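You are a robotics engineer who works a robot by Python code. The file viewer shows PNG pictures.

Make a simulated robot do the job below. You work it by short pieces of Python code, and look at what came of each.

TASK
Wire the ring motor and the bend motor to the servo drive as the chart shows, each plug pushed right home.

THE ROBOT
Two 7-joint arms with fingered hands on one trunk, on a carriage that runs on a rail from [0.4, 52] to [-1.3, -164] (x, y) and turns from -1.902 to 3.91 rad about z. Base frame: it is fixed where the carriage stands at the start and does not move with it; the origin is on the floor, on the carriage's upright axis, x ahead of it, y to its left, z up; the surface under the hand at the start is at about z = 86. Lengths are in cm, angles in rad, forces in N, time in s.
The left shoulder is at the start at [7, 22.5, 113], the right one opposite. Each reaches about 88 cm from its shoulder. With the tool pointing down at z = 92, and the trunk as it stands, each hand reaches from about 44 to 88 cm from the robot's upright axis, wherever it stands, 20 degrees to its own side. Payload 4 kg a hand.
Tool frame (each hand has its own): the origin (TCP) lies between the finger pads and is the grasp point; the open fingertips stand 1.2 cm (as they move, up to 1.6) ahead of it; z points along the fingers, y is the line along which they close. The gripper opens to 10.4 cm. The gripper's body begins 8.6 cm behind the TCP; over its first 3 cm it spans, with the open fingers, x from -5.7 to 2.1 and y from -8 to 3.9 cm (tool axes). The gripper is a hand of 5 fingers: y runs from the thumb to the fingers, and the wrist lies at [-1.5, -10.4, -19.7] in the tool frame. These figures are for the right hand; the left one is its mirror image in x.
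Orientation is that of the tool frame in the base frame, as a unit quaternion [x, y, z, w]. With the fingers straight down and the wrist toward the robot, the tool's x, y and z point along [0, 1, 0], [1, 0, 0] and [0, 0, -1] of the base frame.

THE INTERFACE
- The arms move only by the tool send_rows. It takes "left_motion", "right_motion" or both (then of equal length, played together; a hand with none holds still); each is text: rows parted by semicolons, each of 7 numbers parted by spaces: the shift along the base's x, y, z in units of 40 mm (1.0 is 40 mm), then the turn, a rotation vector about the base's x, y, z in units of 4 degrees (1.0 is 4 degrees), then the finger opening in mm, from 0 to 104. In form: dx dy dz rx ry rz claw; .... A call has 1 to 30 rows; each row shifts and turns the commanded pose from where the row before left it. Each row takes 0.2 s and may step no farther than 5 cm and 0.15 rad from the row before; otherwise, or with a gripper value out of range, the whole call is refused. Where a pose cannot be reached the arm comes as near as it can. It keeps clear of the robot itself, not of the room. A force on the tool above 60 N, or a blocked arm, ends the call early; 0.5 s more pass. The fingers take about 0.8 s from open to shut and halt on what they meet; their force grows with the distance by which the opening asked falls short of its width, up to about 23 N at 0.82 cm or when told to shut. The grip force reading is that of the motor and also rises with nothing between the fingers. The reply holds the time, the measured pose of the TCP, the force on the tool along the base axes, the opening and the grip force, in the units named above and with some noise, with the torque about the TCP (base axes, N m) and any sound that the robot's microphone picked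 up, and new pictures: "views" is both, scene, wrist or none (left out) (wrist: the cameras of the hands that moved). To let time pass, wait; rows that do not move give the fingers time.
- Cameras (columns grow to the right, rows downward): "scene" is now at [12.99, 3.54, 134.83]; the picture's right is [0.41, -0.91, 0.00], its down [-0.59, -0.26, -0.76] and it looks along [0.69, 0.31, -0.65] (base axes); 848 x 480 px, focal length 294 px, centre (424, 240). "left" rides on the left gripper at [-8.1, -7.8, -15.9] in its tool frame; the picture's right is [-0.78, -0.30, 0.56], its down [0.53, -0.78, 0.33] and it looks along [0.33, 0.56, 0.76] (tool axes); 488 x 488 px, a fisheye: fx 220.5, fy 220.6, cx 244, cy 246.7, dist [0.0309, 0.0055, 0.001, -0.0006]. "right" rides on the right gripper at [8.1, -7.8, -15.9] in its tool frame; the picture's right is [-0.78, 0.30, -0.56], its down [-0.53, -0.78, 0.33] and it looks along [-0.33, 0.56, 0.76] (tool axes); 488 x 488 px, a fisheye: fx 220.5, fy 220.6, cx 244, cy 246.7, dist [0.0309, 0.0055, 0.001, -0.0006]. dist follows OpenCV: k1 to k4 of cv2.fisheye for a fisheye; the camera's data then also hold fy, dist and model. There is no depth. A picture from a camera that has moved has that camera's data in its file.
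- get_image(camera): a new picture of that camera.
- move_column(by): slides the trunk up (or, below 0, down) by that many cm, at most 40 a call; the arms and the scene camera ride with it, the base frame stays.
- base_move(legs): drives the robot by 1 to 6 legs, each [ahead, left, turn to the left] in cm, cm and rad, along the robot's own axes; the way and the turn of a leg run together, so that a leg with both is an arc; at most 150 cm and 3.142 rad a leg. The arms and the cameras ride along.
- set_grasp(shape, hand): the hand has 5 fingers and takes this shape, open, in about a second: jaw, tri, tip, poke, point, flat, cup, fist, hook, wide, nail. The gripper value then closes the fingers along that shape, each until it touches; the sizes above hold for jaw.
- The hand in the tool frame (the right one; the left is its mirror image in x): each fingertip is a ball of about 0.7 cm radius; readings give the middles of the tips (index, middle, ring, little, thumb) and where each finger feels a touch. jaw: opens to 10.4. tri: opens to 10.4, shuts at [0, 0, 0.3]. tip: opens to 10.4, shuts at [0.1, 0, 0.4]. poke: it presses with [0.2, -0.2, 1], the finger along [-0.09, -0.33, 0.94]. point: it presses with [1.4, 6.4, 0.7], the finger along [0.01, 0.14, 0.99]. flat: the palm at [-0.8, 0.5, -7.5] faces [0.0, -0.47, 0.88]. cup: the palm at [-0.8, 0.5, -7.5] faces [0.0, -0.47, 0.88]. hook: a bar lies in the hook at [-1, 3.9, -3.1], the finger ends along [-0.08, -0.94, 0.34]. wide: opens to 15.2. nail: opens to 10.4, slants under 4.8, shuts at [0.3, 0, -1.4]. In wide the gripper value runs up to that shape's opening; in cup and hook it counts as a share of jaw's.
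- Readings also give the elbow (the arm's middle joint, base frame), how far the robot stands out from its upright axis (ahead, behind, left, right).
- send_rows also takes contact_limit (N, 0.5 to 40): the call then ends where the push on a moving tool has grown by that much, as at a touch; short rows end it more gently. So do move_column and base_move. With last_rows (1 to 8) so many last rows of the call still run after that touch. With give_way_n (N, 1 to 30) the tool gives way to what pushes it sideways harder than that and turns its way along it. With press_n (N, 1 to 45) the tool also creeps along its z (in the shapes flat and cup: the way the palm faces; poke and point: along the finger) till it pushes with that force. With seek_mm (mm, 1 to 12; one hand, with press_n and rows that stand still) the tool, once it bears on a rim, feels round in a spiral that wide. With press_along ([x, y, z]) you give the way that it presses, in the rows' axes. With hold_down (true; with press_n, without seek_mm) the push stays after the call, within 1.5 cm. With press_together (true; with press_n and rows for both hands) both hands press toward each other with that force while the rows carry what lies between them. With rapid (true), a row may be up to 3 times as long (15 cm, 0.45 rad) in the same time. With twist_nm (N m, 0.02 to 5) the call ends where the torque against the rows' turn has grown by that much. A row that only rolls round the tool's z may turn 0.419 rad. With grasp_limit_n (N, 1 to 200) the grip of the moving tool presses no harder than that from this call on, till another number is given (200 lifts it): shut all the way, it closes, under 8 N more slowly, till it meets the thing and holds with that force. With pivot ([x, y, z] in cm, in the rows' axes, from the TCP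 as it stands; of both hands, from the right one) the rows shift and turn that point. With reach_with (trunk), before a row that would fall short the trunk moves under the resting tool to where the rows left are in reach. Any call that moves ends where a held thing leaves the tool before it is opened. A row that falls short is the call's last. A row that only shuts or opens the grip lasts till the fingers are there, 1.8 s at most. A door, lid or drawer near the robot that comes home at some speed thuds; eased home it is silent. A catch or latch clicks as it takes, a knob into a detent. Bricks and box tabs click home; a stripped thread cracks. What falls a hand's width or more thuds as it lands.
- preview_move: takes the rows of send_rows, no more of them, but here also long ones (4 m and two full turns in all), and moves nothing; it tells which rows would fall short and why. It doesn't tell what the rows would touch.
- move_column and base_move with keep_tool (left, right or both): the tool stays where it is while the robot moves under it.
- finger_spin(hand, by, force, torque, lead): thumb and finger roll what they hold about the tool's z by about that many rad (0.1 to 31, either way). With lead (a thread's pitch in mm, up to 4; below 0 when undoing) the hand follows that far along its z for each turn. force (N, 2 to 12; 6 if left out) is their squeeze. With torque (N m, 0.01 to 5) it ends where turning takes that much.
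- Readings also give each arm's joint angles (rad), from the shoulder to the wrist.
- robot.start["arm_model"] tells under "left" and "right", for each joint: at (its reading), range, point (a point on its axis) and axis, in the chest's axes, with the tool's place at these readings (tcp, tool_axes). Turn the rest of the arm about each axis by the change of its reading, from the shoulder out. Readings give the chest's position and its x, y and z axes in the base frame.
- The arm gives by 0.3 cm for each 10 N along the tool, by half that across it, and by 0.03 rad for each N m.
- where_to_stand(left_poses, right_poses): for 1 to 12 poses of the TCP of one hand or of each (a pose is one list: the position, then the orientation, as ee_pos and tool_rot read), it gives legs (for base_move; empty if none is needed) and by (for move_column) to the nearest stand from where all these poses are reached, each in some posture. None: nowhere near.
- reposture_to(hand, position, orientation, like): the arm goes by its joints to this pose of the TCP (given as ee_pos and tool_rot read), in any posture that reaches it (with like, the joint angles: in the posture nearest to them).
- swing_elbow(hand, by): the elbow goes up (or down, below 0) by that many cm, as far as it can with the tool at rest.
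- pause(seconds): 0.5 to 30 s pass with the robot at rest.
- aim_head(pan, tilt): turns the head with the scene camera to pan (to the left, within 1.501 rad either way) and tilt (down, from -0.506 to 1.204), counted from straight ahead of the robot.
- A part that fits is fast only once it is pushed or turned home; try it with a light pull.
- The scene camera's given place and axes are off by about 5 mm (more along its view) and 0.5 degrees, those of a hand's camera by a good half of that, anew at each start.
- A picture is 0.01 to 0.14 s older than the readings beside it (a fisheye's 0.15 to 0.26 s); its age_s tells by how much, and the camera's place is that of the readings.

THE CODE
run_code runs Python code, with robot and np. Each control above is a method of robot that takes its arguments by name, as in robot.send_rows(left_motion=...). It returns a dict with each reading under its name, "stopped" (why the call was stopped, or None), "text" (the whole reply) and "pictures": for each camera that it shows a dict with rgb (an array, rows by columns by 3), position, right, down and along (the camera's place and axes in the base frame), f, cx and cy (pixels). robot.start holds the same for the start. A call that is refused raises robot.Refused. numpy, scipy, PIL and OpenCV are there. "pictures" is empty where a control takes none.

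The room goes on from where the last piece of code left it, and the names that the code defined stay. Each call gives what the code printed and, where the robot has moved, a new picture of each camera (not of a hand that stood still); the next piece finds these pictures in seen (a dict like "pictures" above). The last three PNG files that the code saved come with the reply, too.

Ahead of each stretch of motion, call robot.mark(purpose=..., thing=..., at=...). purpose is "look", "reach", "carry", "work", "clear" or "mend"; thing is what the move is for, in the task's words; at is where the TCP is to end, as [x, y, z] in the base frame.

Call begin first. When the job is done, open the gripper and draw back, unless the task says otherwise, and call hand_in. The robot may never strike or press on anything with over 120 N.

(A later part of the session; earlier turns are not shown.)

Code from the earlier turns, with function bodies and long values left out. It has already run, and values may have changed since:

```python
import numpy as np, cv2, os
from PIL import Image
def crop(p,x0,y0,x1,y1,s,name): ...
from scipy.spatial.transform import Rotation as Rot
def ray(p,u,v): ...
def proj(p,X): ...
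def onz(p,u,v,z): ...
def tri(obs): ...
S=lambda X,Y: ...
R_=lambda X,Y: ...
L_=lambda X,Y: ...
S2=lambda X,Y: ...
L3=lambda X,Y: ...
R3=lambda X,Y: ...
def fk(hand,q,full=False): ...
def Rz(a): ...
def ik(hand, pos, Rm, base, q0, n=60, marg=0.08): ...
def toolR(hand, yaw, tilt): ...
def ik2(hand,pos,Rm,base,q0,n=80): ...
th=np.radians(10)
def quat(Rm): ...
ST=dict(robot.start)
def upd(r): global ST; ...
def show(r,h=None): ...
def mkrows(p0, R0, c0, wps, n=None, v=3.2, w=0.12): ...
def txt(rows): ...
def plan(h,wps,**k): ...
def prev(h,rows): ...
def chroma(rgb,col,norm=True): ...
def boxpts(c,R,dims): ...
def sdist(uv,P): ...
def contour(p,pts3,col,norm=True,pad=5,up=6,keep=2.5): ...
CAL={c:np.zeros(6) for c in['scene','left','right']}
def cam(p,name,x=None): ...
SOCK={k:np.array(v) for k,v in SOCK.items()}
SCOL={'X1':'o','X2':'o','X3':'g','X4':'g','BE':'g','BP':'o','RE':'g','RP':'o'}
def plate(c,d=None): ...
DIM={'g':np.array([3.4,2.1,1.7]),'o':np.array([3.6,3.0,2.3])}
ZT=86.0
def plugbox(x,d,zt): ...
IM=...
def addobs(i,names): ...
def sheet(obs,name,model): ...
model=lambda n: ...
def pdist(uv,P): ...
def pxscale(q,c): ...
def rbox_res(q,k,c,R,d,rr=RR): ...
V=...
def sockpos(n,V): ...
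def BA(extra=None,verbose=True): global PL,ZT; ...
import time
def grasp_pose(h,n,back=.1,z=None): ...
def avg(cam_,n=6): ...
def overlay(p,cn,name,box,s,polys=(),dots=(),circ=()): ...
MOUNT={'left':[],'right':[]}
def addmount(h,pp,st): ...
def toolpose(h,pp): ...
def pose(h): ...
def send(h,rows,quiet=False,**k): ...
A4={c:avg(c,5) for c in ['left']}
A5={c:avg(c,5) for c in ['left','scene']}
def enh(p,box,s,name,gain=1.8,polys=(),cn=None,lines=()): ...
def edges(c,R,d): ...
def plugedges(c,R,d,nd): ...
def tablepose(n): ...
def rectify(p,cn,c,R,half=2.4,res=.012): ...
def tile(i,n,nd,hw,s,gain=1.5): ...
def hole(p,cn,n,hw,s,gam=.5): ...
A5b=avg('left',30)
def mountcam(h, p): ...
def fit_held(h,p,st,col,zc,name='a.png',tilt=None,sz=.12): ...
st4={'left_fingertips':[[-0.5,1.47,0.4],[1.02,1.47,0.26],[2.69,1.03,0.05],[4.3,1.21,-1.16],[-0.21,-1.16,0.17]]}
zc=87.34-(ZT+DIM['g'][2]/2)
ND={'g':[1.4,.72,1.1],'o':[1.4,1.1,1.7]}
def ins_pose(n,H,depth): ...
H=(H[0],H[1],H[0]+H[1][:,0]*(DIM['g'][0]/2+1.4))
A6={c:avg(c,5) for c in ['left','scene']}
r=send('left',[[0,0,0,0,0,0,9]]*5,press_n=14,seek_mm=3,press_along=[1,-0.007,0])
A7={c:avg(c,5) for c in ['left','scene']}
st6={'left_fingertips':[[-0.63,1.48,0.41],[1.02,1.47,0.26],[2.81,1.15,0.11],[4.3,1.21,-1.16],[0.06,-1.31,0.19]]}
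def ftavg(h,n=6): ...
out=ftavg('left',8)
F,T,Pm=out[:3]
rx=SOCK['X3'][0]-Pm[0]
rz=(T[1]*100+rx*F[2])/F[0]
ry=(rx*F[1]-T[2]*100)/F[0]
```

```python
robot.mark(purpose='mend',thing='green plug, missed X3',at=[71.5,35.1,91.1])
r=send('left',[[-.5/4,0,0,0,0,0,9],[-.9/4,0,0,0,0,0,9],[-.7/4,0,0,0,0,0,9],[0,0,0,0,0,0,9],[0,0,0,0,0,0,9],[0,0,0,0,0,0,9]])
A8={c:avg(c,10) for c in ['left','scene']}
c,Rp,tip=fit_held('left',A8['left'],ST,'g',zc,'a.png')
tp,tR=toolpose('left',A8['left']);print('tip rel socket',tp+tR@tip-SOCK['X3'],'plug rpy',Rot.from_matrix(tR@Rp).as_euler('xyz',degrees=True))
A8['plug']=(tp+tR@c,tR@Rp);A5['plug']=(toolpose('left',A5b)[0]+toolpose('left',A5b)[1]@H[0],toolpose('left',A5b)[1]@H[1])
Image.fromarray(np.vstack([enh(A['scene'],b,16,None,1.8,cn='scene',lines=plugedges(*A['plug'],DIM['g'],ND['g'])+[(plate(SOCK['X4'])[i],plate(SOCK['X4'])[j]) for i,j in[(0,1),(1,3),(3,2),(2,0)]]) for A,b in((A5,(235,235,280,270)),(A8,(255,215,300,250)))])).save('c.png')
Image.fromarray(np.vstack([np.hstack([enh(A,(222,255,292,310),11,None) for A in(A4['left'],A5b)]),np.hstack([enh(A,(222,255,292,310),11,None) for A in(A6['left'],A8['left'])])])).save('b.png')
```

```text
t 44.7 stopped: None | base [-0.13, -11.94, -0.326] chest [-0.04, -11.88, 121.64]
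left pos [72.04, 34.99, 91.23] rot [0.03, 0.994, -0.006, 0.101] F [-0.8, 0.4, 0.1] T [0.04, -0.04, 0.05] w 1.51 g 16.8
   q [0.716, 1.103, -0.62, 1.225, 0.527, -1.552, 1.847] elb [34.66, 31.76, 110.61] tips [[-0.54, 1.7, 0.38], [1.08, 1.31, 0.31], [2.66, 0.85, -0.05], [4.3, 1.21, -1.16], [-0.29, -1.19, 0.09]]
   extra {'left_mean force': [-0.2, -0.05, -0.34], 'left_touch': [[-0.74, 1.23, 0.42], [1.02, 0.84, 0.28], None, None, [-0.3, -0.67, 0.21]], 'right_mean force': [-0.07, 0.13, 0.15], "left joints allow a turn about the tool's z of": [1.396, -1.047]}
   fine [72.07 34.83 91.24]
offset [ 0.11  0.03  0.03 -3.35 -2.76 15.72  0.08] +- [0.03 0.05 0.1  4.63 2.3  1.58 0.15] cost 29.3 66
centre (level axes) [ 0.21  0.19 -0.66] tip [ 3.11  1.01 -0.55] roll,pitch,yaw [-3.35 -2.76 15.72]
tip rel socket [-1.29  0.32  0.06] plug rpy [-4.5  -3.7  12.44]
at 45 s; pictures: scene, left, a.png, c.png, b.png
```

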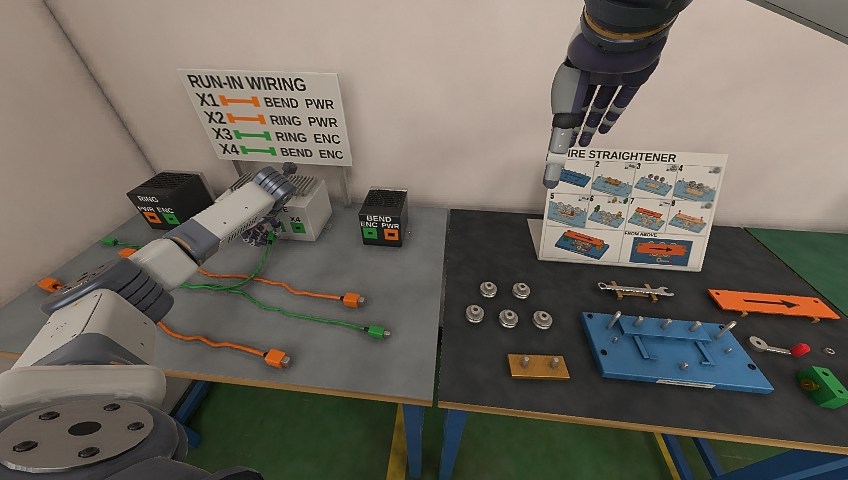

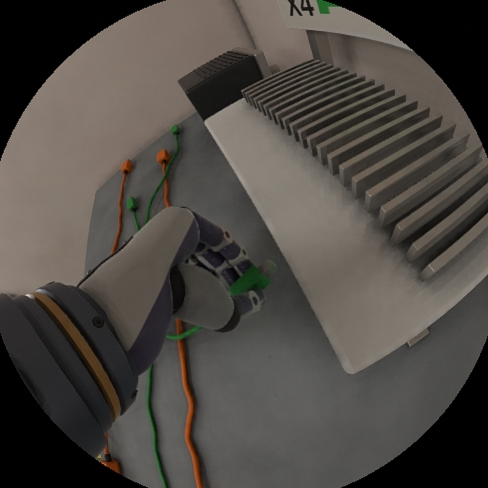

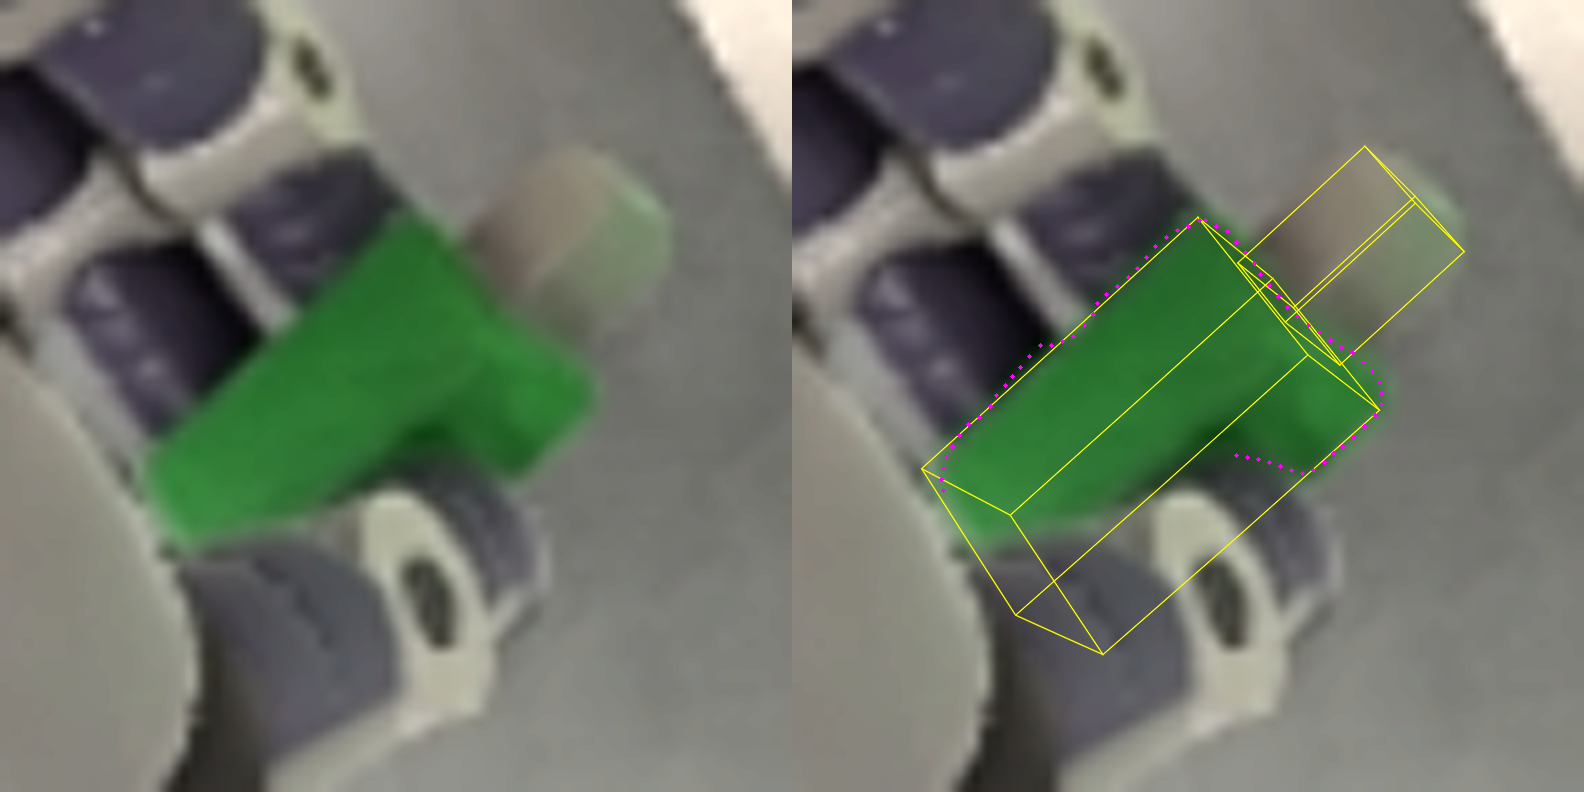

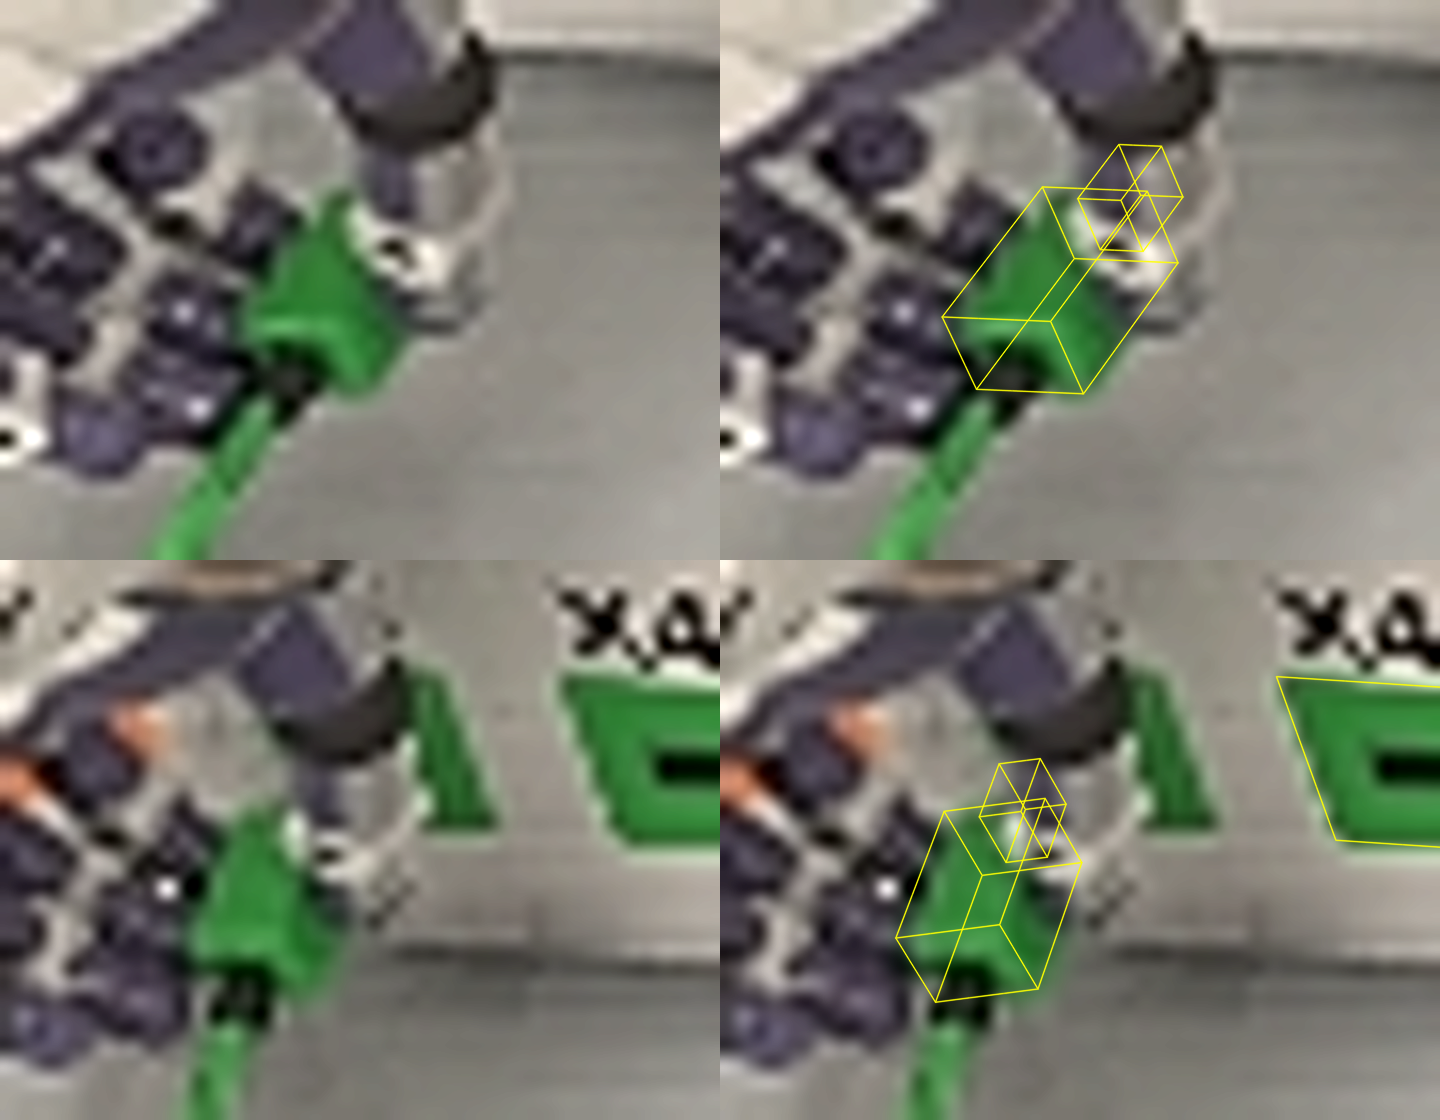

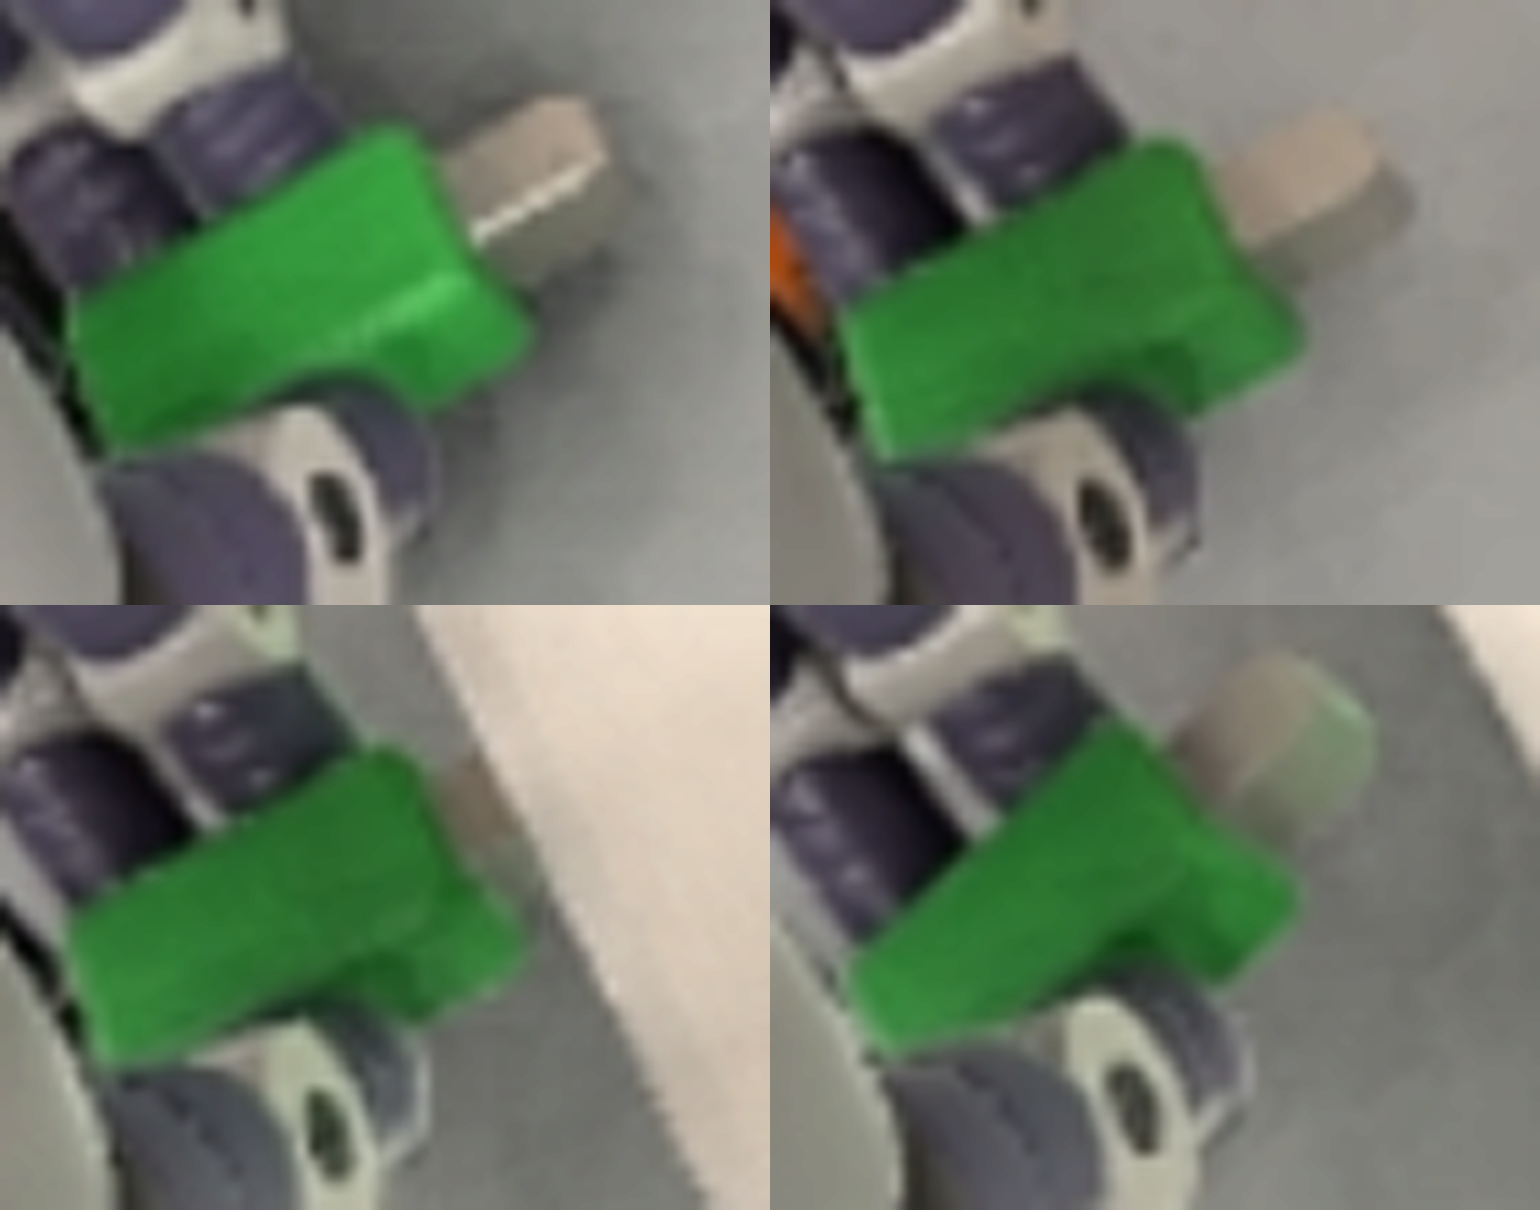

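```python
for _ in range(4):
    r=upd(robot.pause(seconds=.5));pp=robot.get_image(camera='left')['pictures']['left'];ps=robot.get_image(camera='scene')['pictures']['scene']
    print(r['left_ee_pos'],r['left_tool_rot'],toolpose('left',pp)[0],pp['position'],ps['position'],r['chest position'],r['left_fingertips'],r.get('left_mean force'),r['left_torque'])
print([np.round(m[0],2).tolist() for m in MOUNT['left']])
print({k:v.round(2).tolist() for k,v in V.items() if k[0]=='n'})
```

```text
[72.04, 34.99, 91.23] [0.03, 0.994, -0.006, 0.101] [72.07 34.83 91.24] [ 76.36  26.87 108.46] [ 13.36 -12.66 143.59] [-0.05, -11.88, 121.64] [[-0.79, 1.62, 0.49], [1.11, 1.33, 0.34], [2.74, 0.7, 0.01], [4.28, 1.11, -1.19], [-0.29, -1.21, 0.23]] [0.14, -0.13, -0.41] [-0.01, -0.03, -0.01]
[72.04, 34.99, 91.23] [0.03, 0.994, -0.006, 0.101] [72.06 34.83 91.25] [ 76.35  26.87 108.46] [ 13.35 -12.66 143.59] [-0.05, -11.88, 121.64] [[-0.69, 1.54, 0.38], [1.02, 1.39, 0.47], [2.71, 0.73, -0.01], [4.28, 1.11, -1.19], [-0.17, -1.24, 0.22]] [0.51, -0.2, -0.25] [0.01, 0.02, 0.02]
[72.04, 34.99, 91.23] [0.03, 0.994, -0.006, 0.101] [72.06 34.84 91.25] [ 76.35  26.88 108.46] [ 13.35 -12.66 143.59] [-0.05, -11.88, 121.64] [[-0.65, 1.5, 0.36], [1.08, 1.4, 0.44], [2.86, 0.77, 0.02], [4.28, 1.11, -1.19], [-0.1, -1.28, 0.23]] [0.01, -0.2, -0.36] [0.01, 0.0, 0.01]
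[72.04, 35.0, 91.23] [0.03, 0.994, -0.006, 0.101] [72.06 34.84 91.25] [ 76.35  26.88 108.46] [ 13.35 -12.66 143.59] [-0.06, -11.88, 121.64] [[-0.63, 1.33, 0.41], [1.01, 1.45, 0.34], [2.86, 0.77, 0.02], [4.28, 1.11, -1.19], [-0.07, -1.36, 0.2]] [0.33, -0.21, -0.31] [0.01, 0.01, -0.01]
[[-8.1, -7.85, -15.75], [-8.02, -7.83, -15.86], [-8.21, -7.62, -15.81], [-8.15, -7.86, -15.87], [-8.08, -7.72, -15.86], [-8.03, -7.87, -15.79], [-8.14, -7.85, -15.9], [-8.17, -7.94, -15.85]]
{'ns0': [-0.02, -0.0, 0.02, -0.01, 0.01, -0.03], 'nl0': [-0.02, 0.02, 0.02, -0.05, -0.03, -0.02], 'nr0': [-0.02, 0.01, 0.0, -0.0, -0.02, -0.01], 'ns1': [0.04, 0.01, -0.01, 0.01, -0.0, 0.02], 'nl1': [0.02, -0.0, -0.01, -0.0, 0.03, 0.0], 'nr1': [0.02, -0.0, 0.01, 0.01, 0.03, 0.01], 'nl2': [0.02, 0.0, 0.04, 0.01, 0.01, -0.0], 'nl3': [-0.08, -0.06, -0.05, 0.04, -0.03, -0.0], 'nl4': [0.03, 0.03, -0.01, -0.01, 0.02, 0.0], 'nl5': [0.04, 0.0, 0.01, 0.02, 0.01, 0.03], 'ns5': [-0.01, 0.02, 0.01, -0.0, -0.0, 0.01]}
at 47 s; pictures: scene
```

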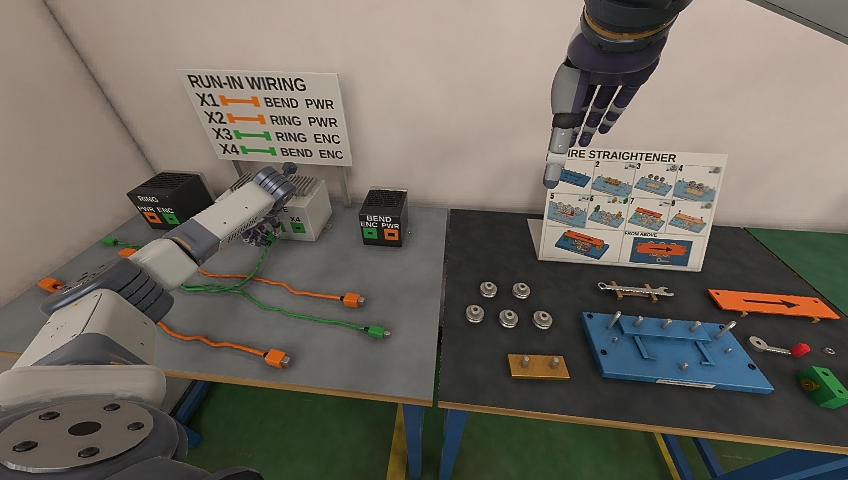

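```python
ims=[]
for _ in range(4):
    r=upd(robot.pause(seconds=.7));pp=avg('left',4);ims.append(enh(pp,(222,255,292,310),11,None))
    print(r['left_fingertips'],r['left_grip_force'],r['left_width'],r.get('left_touch'))
Image.fromarray(np.vstack([np.hstack(ims[:2]),np.hstack(ims[2:])])).save('b.png')
```

```text
[[-0.63, 1.33, 0.41], [1.13, 1.42, 0.3], [2.86, 0.77, 0.02], [4.28, 1.11, -1.19], [-0.1, -1.31, 0.16]] 15.5 1.45 [[-0.59, 1.01, 0.44], [0.98, 0.99, 0.26], [2.83, 0.12, 0.25], None, [-0.14, -0.81, 0.26]]
[[-0.73, 1.58, 0.37], [1.13, 1.42, 0.3], [2.86, 0.77, 0.02], [4.28, 1.11, -1.19], [-0.1, -1.31, 0.16]] 15.2 1.45 [[-0.7, 1.0, 0.41], [0.98, 0.92, 0.29], [2.77, 0.31, 0.35], None, [-0.11, -0.88, 0.28]]
[[-0.73, 1.58, 0.37], [1.13, 1.42, 0.3], [2.68, 0.82, -0.05], [4.28, 1.11, -1.19], [-0.1, -1.31, 0.16]] 15.2 1.45 [[-0.7, 1.07, 0.37], [1.0, 0.92, 0.33], [2.72, 0.33, 0.24], None, [-0.08, -0.81, 0.27]]
[[-0.73, 1.58, 0.37], [1.13, 1.42, 0.3], [2.68, 0.82, -0.05], [4.28, 1.11, -1.19], [-0.1, -1.31, 0.16]] 14.8 1.45 [[-0.65, 1.02, 0.28], [1.06, 0.91, 0.37], [2.72, 0.39, 0.32], None, [-0.09, -0.78, 0.24]]
at 50 s; pictures: scene, b.png
```

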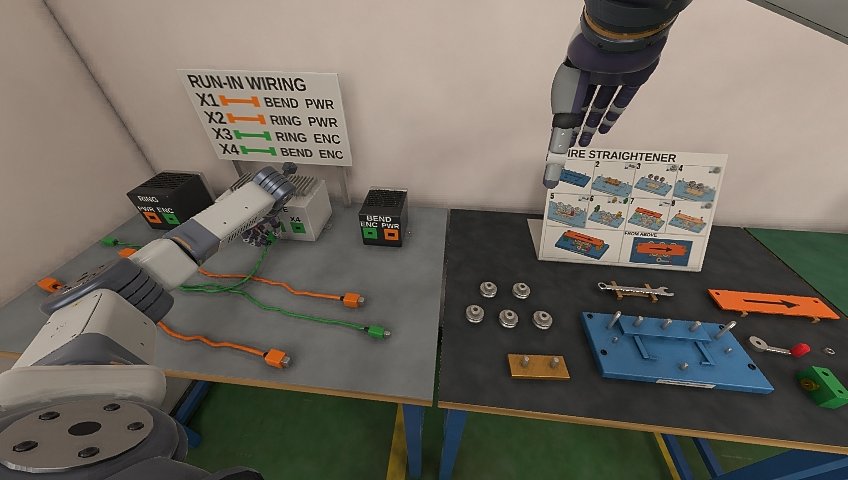

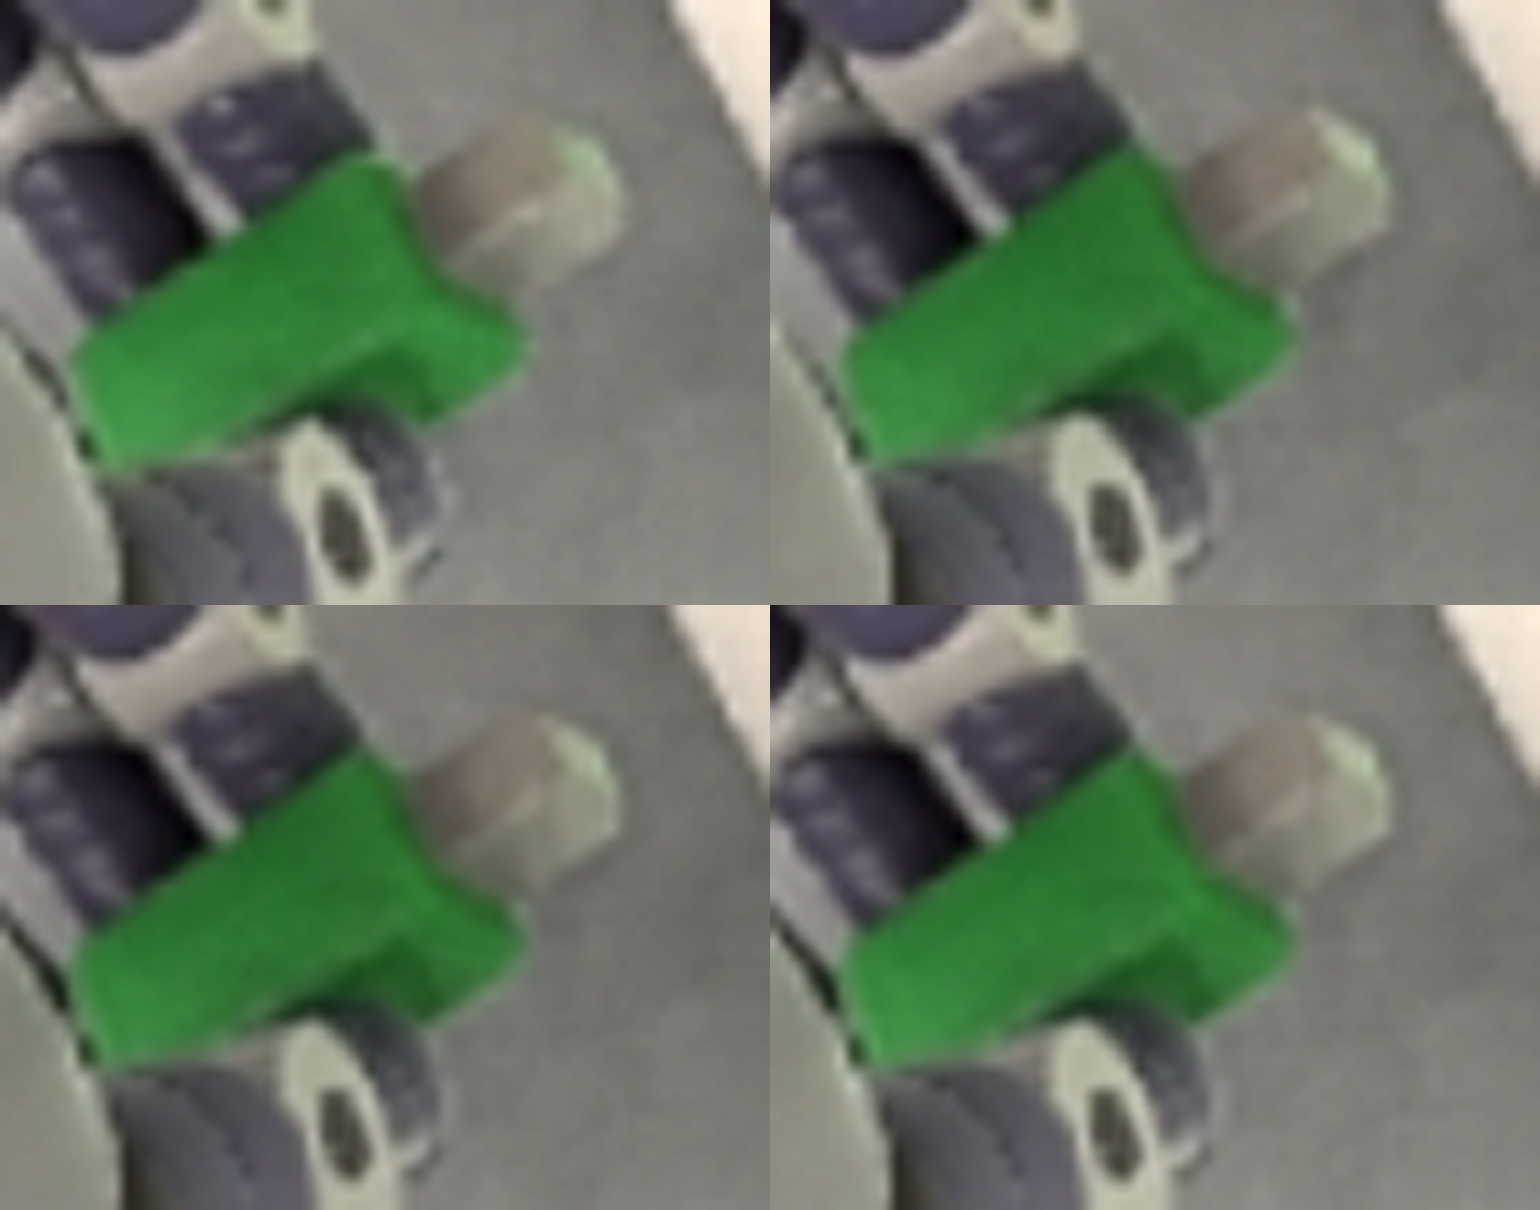

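```python
from scipy.optimize import minimize
def rays(q,U,Vv):
    x=(U-q['cx'])/q['f'];y=(Vv-q['cy'])/q.get('fy',q['f'])
    if q.get('model')=='fisheye':
        td=np.hypot(x,y);k=q['dist'];t=td.copy()
        for _ in range(8):t=td/(1+k[0]*t**2+k[1]*t**4+k[2]*t**6+k[3]*t**8)
        s=np.sin(t)/np.maximum(td,1e-9);d=np.stack([x*s,y*s,np.cos(t)],-1)
    else: d=np.stack([x,y,np.ones_like(x)],-1);d/=np.linalg.norm(d,axis=-1,keepdims=True)
    return d@np.array([q['right'],q['down'],q['along']])
def faces(d,nd,ch=.09,tl=.28,ti=.13):
    L,W,Hh=np.array(d)/2;F=[]
    def ring(x,w,h):return np.array([[x,w,h],[x,-w,h],[x,-w,-h],[x,w,-h]])
    def ring8(x,w,h,c):return np.array([[x,w-c,h],[x,-w+c,h],[x,-w,h-c],[x,-w,-h+c],[x,-w+c,-h],[x,w-c,-h],[x,w,-h+c],[x,w,h-c]])
    body=[ring8(-L,W-ch*.6,Hh-ch*.6,ch*.6),ring8(-L+ch,W,Hh,ch),ring8(L-ch,W,Hh,ch),ring8(L,W-ch*.6,Hh-ch*.6,ch*.6)]
    w,h=nd[1]/2,nd[2]/2
    nose=[ring(L,w,h),ring(L+nd[0]-tl,w,h),ring(L+nd[0],w-ti,h-ti)]
    Fb=[(body[0][::-1],{'rear':1}),(body[3],{'front':1})];nm=['top',None,'ny',None,'bot',None,'py',None]
    for s in range(3):
        for i in range(8):
            j=(i+1)%8;lab={nm[i]:1} if nm[i] else {nm[i-1]:.5,nm[j]:.5}
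            if s!=1: lab={**{k:v*.5 for k,v in lab.items()},('rear' if s==0 else 'front'):.5}
            Fb.append((np.array([body[s][i],body[s][j],body[s+1][j],body[s+1][i]]),lab))
    Fn=[(nose[2],{'ntip':1})]
    for s in range(2):
        for i,n_ in enumerate(['ntop','nny','nbot','npy']):
            j=(i+1)%4;Fn.append((np.array([nose[s][i],nose[s][j],nose[s+1][j],nose[s+1][i]]),{n_+('c' if s else ''):1}))
    out=[]
    for Fs,cen in((Fb,np.zeros(3)),(Fn,np.array([L+nd[0]/2,0,0]))):
        o=[]
        for P,lab in Fs:
            n=np.cross(P[1]-P[0],P[2]-P[1]);n/=np.linalg.norm(n)
            if n@(P.mean(0)-cen)<0:n=-n
            o.append((P,n,lab))
        out.append(o)
    return out
LAB=['top','ny','py','bot','front','rear','ntop','nny','npy','nbot','ntip','ntopc','nnyc','npyc','nbotc']
SS=10
def render(q,box,c,R,FC):
    x0,y0,x1,y1=box;img=np.zeros(((y1-y0)*SS,(x1-x0)*SS),np.uint8);o=R.T@(q['position']-c);labs=[{}]
    order=FC if o[0]>FC[0][1][0][0,0] else FC[::-1]
    for part in order:
        vis=[f for f in part if f[1]@(o-f[0][0])>0]
        UV=proj(q,np.vstack([f[0] for f in vis])@R.T+c);UV=(((UV-[x0,y0])*SS-.5)*16).round().astype(np.int32);j=0
        for P,n,lab in vis:
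            labs.append(lab);cv2.fillConvexPoly(img,UV[j:j+len(P)],len(labs)-1,8,4);j+=len(P)
    Wt=np.array([[l.get(k,0) for k in LAB] for l in labs],np.float32)
    h,w=y1-y0,x1-x0;cell=(np.arange(h*SS)[:,None]//SS)*w+(np.arange(w*SS)[None]//SS)
    cnt=np.bincount((cell*len(labs)+img).ravel(),minlength=h*w*len(labs)).reshape(h*w,len(labs))
    return (cnt@Wt/SS**2).reshape(h,w,len(LAB)).astype(np.float32)
class View:
    def __init__(s,q,c,R,col,FC,occ=(),hw=None,sy=.65,sc=1.3,wt=1.,extra_mask=None):
        s.q=q;s.FC=FC;s.sy=sy;s.sc=sc;s.wt=wt
        uv=proj(q,boxpts(c+R[:,0]*.7,R,DIM[col]+[1.4,0,0]));a=np.floor(uv.min(0)-7).astype(int);b=np.ceil(uv.max(0)+7).astype(int)
        s.box=(a[0],a[1],b[0],b[1]);s.rgb=q['rgb'][a[1]:b[1],a[0]:b[0]]
        s.ycc=cv2.cvtColor(s.rgb,cv2.COLOR_RGB2YCrCb).astype(np.float32)
        Y,X=np.mgrid[a[1]:b[1],a[0]:b[0]]+.5;s.X=X;s.Y=Y;s.occ=np.zeros(X.shape,bool)
        for P,r in occ:
            u=proj(q,P);s.occ|=np.hypot(X-u[0],Y-u[1])<r*pxscale(q,P)+.8
        if extra_mask is not None:s.occ|=extra_mask(X,Y)
        s.setbg(c,R)
    def setbg(s,c,R):
        cov=render(s.q,s.box,c,R,s.FC).sum(2);m=cv2.dilate((cov>.05).astype(np.uint8),np.ones((3,3),np.uint8))
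        s.bg=cv2.inpaint(s.ycc.astype(np.uint8),np.maximum(m,s.occ.astype(np.uint8)),2,cv2.INPAINT_NS).astype(np.float32)
        s.m=(cv2.dilate(m,np.ones((5,5),np.uint8))>0)&~s.occ
        u0=proj(s.q,c);ax=proj(s.q,c+R[:,0])-u0;s.t=((s.X-u0[0])*ax[0]+(s.Y-u0[1])*ax[1])/(ax@ax)
    def res(s,c,R,show=False):
        C=render(s.q,s.box,c,R,s.FC);out=[];syn=s.ycc.copy()
        t=s.t[...,None].astype(np.float32)
        Bs=np.concatenate([C,C[...,:3]*t*.5,C[...,:3]*(t*t-1)*.3,C[...,6:9]*(t-2.3)],2)
        for ch,sg,sd in((0,s.sy,4.),(1,s.sc,2.5),(2,s.sc,2.5)):
            if ch<2:
                B=cv2.GaussianBlur(Bs,(0,0),sg);cov=B[...,:len(LAB)].sum(2);A=B[s.m];
            mean=s.ycc[...,ch][s.m].mean();bgp=(1-cov)*s.bg[...,ch]+cov*mean
            y=(s.ycc[...,ch]-bgp)[s.m];w=np.linalg.solve(A.T@A+.02*np.eye(A.shape[1]),A.T@y)
            r=(y-A@w)/sd;out.append(np.sign(r)*np.sqrt(np.log1p(r*r)))
            if show:syn[...,ch]=bgp+B@w
        if show:return cv2.cvtColor(np.clip(syn,0,255).astype(np.uint8),cv2.COLOR_YCrCb2RGB)
        return np.concatenate(out)*.35*s.wt
def gnfit(f,x,steps,n=14):
    r=f(x);lam=.01
    for it in range(n):
        J=np.array([(f(x+e)-f(x-e))/2 for e in np.diag(steps)]).T;Hh=J.T@J;ok=False
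        for _ in range(5):
            dx=-np.linalg.solve(Hh+lam*np.eye(len(x)),J.T@r)*steps;r2=f(x+dx)
            if r2@r2<r@r:
                r3=f(x+2*dx)
                if r3@r3<r2@r2:dx=2*dx;r2=r3
                ok=True;break
            lam=lam*6+.05
        if not ok:break
        imp=r@r-r2@r2;x=x+dx;r=r2;lam/=5
        if imp<.02:break
    return x,r@r,np.sqrt(np.diag(np.linalg.inv(Hh+1e-9*np.eye(len(x)))))*steps
def thumbocc(tips,tp=np.zeros(3),tR=np.eye(3),r0=.85):
    return [(tp+tR@(np.array(tips[4])+t*np.array([0,-.45,-.9])),r0+.13*t) for t in np.linspace(0,7,25)]
def showfit(views,poses,col,name):
    rowsI=[]
    for v,(c,R) in zip(views,poses):
        s=int(520/v.rgb.shape[1]);up=lambda t:np.clip(cv2.resize(t,None,fx=s,fy=s,interpolation=cv2.INTER_CUBIC)*1.8,0,255).astype(np.uint8)
        a=up(v.rgb);sy=v.res(c,R,True);sy[v.occ]=sy[v.occ]//2;b=up(sy);t2=a.copy()
        for A_,B_ in plugedges(c,R,DIM[col]-.06,ND[col]):cv2.polylines(t2,[((proj(v.q,np.linspace(A_,B_,3))-v.box[:2])*s*16).round().astype(np.int32)],False,(255,255,0),1,cv2.LINE_AA,4)
        im=np.hstack([a,b,t2]);rowsI.append(np.pad(im,((0,0),(0,1560-im.shape[1]),(0,0))))
    Image.fromarray(np.vstack(rowsI)).save(name)
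# shapes from plugs that lie on the table
def fitshape(col,obs):
    n0=obs[0][1];vs=[]
    for i,n in obs:
        cn,p=IM[i];vs.append((View(cam(p,cn,V[cn]+V['n'+i]),*tablepose(n),col,faces(DIM[col],ND[col])),n))
    def un(x):
        FC=faces(x[:3],x[3:6]);ps=[]
        for j,(v,n) in enumerate(vs):
            v.FC=FC;c,R=tablepose(n);ps.append((np.array([c[0]+x[6+3*j],c[1]+x[7+3*j],ZT+x[2]/2]),Rz(x[8+3*j])@R))
        return ps
    x0=np.r_[DIM[col],ND[col],np.zeros(3*len(vs))]
    f=lambda x:np.concatenate([v.res(*ps) for (v,n),ps in zip(vs,un(x))]+[(x-x0)/.2])
    x=x0
    for _ in range(2):
        x,cst,sd=gnfit(f,x,np.r_[[.04]*6,[.03,.03,.015]*len(vs)],8)
        for (v,n),ps in zip(vs,un(x)):v.setbg(*ps)
    print(col,x,sd[:6],cst);return x,[v for v,n in vs],un(x)
t=time.time()
xg,vs,ps=fitshape('g',[('l3','g1R'),('l2','g1R')]);showfit(vs,ps,'g','a.png')
xo,vs,ps=fitshape('o',[('l3','o1R'),('l2','o1R')]);showfit(vs,ps,'o','b.png');print(time.time()-t)
```

```text
g [ 3.33  1.7   1.59  1.29  0.86  0.99 -0.02 -0.1  -0.01  0.03 -0.09 -0.02] [0.03 0.03 0.05 0.03 0.02 0.08] 180.3519554192041
o [ 3.35  2.26  2.19  1.22  1.15  1.75 -0.03 -0.1   0.   -0.04 -0.1   0.  ] [0.01 0.01 0.02 0.01 0.01 0.03] 509.9645984242778
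9.511199474334717
at 50 s; pictures: a.png, b.png
```

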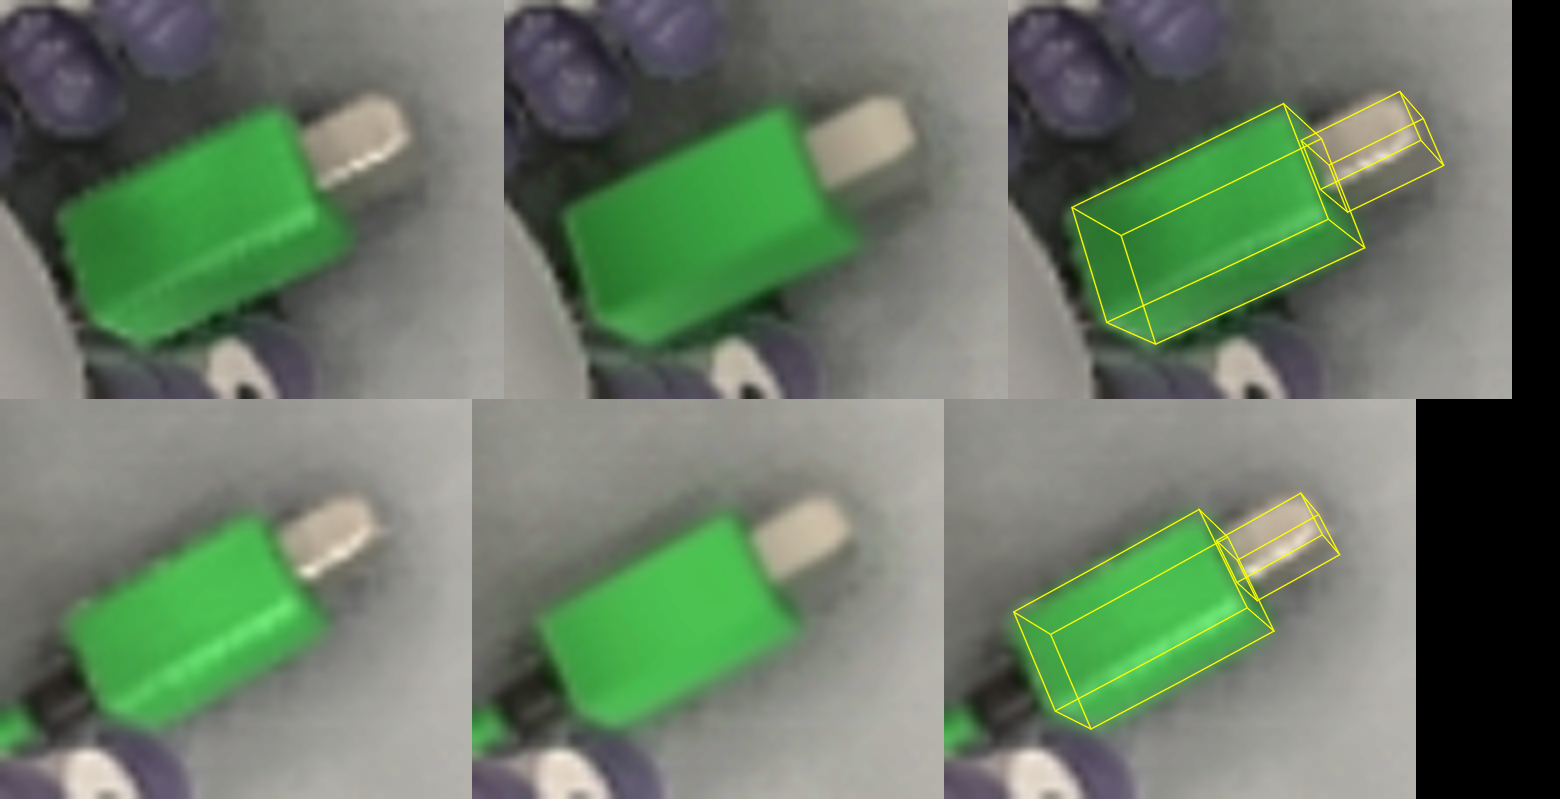

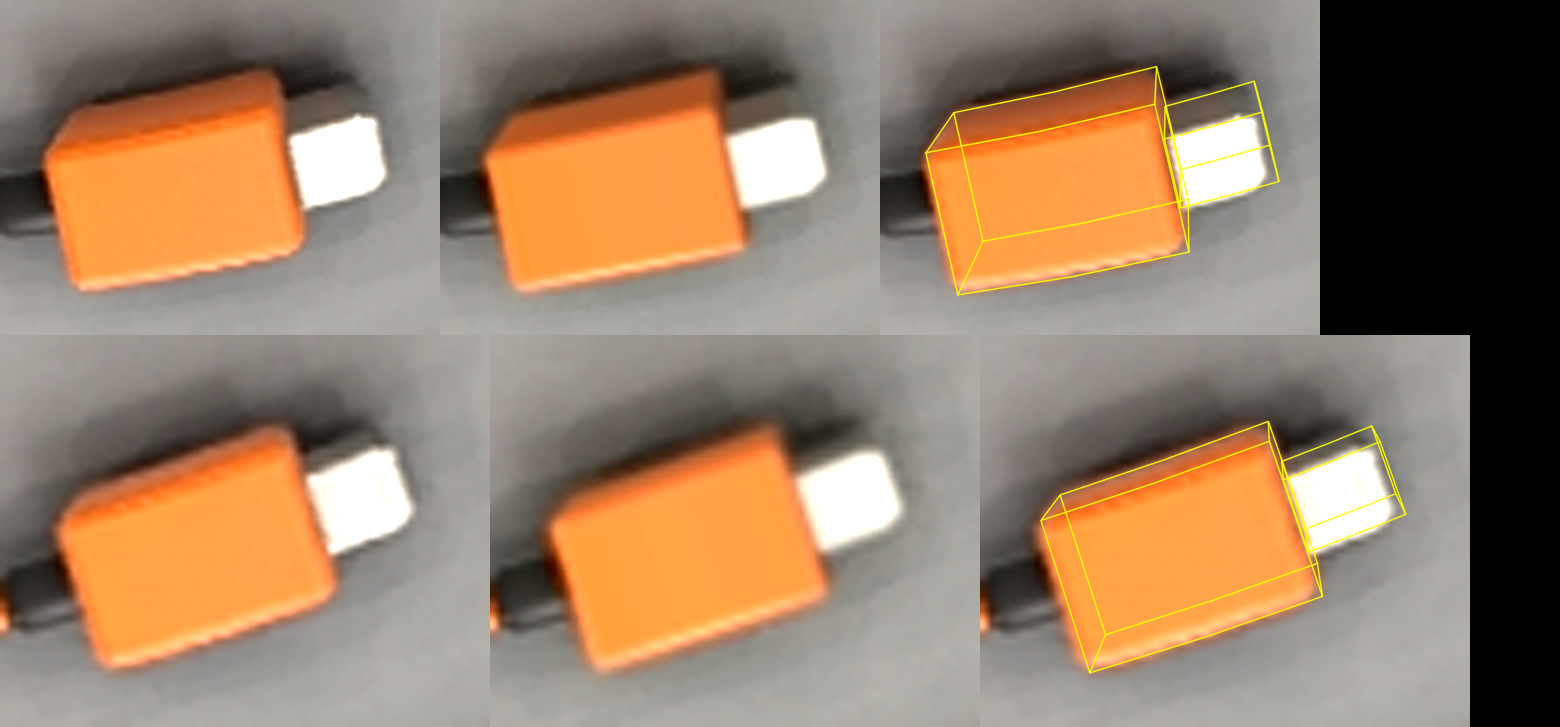

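```python
BD={'g':np.array([3.33,1.68,1.62]),'o':np.array([3.35,2.25,2.22])};ND={'g':[1.28,.8,1.15],'o':[1.25,1.15,1.75]}
FCS={c:faces(BD[c],ND[c]) for c in 'go'}
def register(p,cn,names):
    # small turn of this picture's camera so that the known socket plates fit
    q=cam(p,cn);ks=[(n,contour(q,plate(SOCK[n]),SCOL[n],norm=False,pad=3)) for n in names];ks=[a for a in ks if a[1] is not None]
    sd=np.array([.05,.05,.05,.05,.05,.05])*(1.6 if cn=='scene' else 1)
    def f(x):
        q=cam(p,cn,CAL[cn]+x*sd);o=[x]
        for n,k in ks:
            c,R=sockpos(n,V);r=(pdist(k,proj(q,plate(np.zeros(3))@R.T+c))-V['b'+cn][0])/.4;o.append(np.sign(r)*np.sqrt(np.log1p(r*r))*.6)
        return np.concatenate(o)
    x,cst,_=gnfit(f,np.zeros(6),np.ones(6)*.3);return cam(p,cn,CAL[cn]+x*sd),x*sd
def totool(q,tp,tR):
    q=dict(q);q['position']=tR.T@(q['position']-tp)
    for k in['right','down','along']:q[k]=tR.T@q[k]
    return q
def fit2(h,p,tips,col,zc,others=(),name='a.png',starts=((0,0,3),),tilt=None,sz=.15,x0=None,mask=None):
    tilt=th if tilt is None else tilt
    tp,tR=toolpose(h,p);q=mountcam(h,p);R0=toolR(h,0,tilt).T;tips=np.array(tips);yc=((tips[0,1]+tips[1,1])/2+tips[4,1])/2
    c0=R0@np.array([.2,0,-zc])+[0,yc,0]
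    un=lambda x:(c0+R0@x[:3],R0@Rot.from_rotvec(np.radians(x[3:6])).as_matrix())
    res=[]
    for s0 in starts:
        x=np.r_[0,0,0,s0].astype(float) if len(s0)==3 else np.array(s0,float)
        vs=[View(q,*un(x),col,FCS[col],occ=thumbocc(tips),extra_mask=mask)]+[View(totool(o,tp,tR),*un(x),col,FCS[col],occ=thumbocc(tips,r0=.8),sy=.55,sc=1.0) for o in others]
        f=lambda x:np.concatenate([v.res(*un(x)) for v in vs]+[x/np.array([.4,.15,sz,10,12,8])])
        for _ in range(3):
            x,cst,sd=gnfit(f,x,np.array([.04,.04,.04,1.5,1.5,1.]),8)
            for v in vs:v.setbg(*un(x))
        r=f(x);c,R=un(x);tip=c+R[:,0]*(BD[col][0]/2+ND[col][0])
        print('x',x,'+-',sd,'cost',round(r@r,1),'centre',R0.T@c,'tip',R0.T@tip);res.append((r@r,x,vs))
    _,x,vs=min(res,key=lambda a:a[0]);c,R=un(x);tip=c+R[:,0]*(BD[col][0]/2+ND[col][0])
    if name:showfit(vs,[(c,R)]*len(vs),col,name)
    return c,R,tip
zc=87.34-ZT-.81
print('A4');fit2('left',A4['left'],st4['left_fingertips'],'g',zc,name=None)
tips5=[[-0.63,1.48,0.41],[1.02,1.47,0.26],[2.82,1.0,0.15],[4.3,1.21,-1.16],[-0.11,-1.31,0.17]]
print('A5');qs,dx=register(A5['scene'],'scene',['X3','X4','BE','BP']);H5=fit2('left',A5b,tips5,'g',zc,others=[qs],name='a.png')
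A9={c:avg(c,10) for c in ['left','scene']}
print('now');qs,dx=register(A9['scene'],'scene',['X4','BE','BP']);print(dx)
H=fit2('left',A9['left'],ST['left_fingertips'],'g',zc,others=[qs],name='b.png',starts=[(0,-10,5),(-8,-18,8)])
```

```text
A4
x [0.16 0.06 0.03 1.98 2.   4.94] +- [0.04 0.04 0.08 1.44 1.68 0.97] cost 75.9 centre [ 0.36  0.21 -0.63] tip [ 3.29  0.47 -0.73]
A5
x [ 0.07  0.19 -0.17 -2.39  0.47  2.22] +- [0.03 0.03 0.06 1.41 1.66 0.98] cost 91.7 centre [ 0.27  0.27 -0.83] tip [ 3.22  0.39 -0.86]
now
[-0.01  0.01 -0.01 -0.01 -0.02  0.03]
x [-0.04  0.02 -0.04 -3.02 -7.03  5.07] +- [0.03 0.04 0.07 2.02 1.58 1.06] cost 102.3 centre [ 0.16  0.11 -0.71] tip [ 3.07  0.38 -0.35]
x [-0.06  0.02 -0.06 -3.64 -6.84  5.14] +- [0.03 0.04 0.07 2.08 1.62 1.12] cost 101.6 centre [ 0.14  0.12 -0.72] tip [ 3.05  0.39 -0.38]
at 50 s; pictures: a.png, b.png
```

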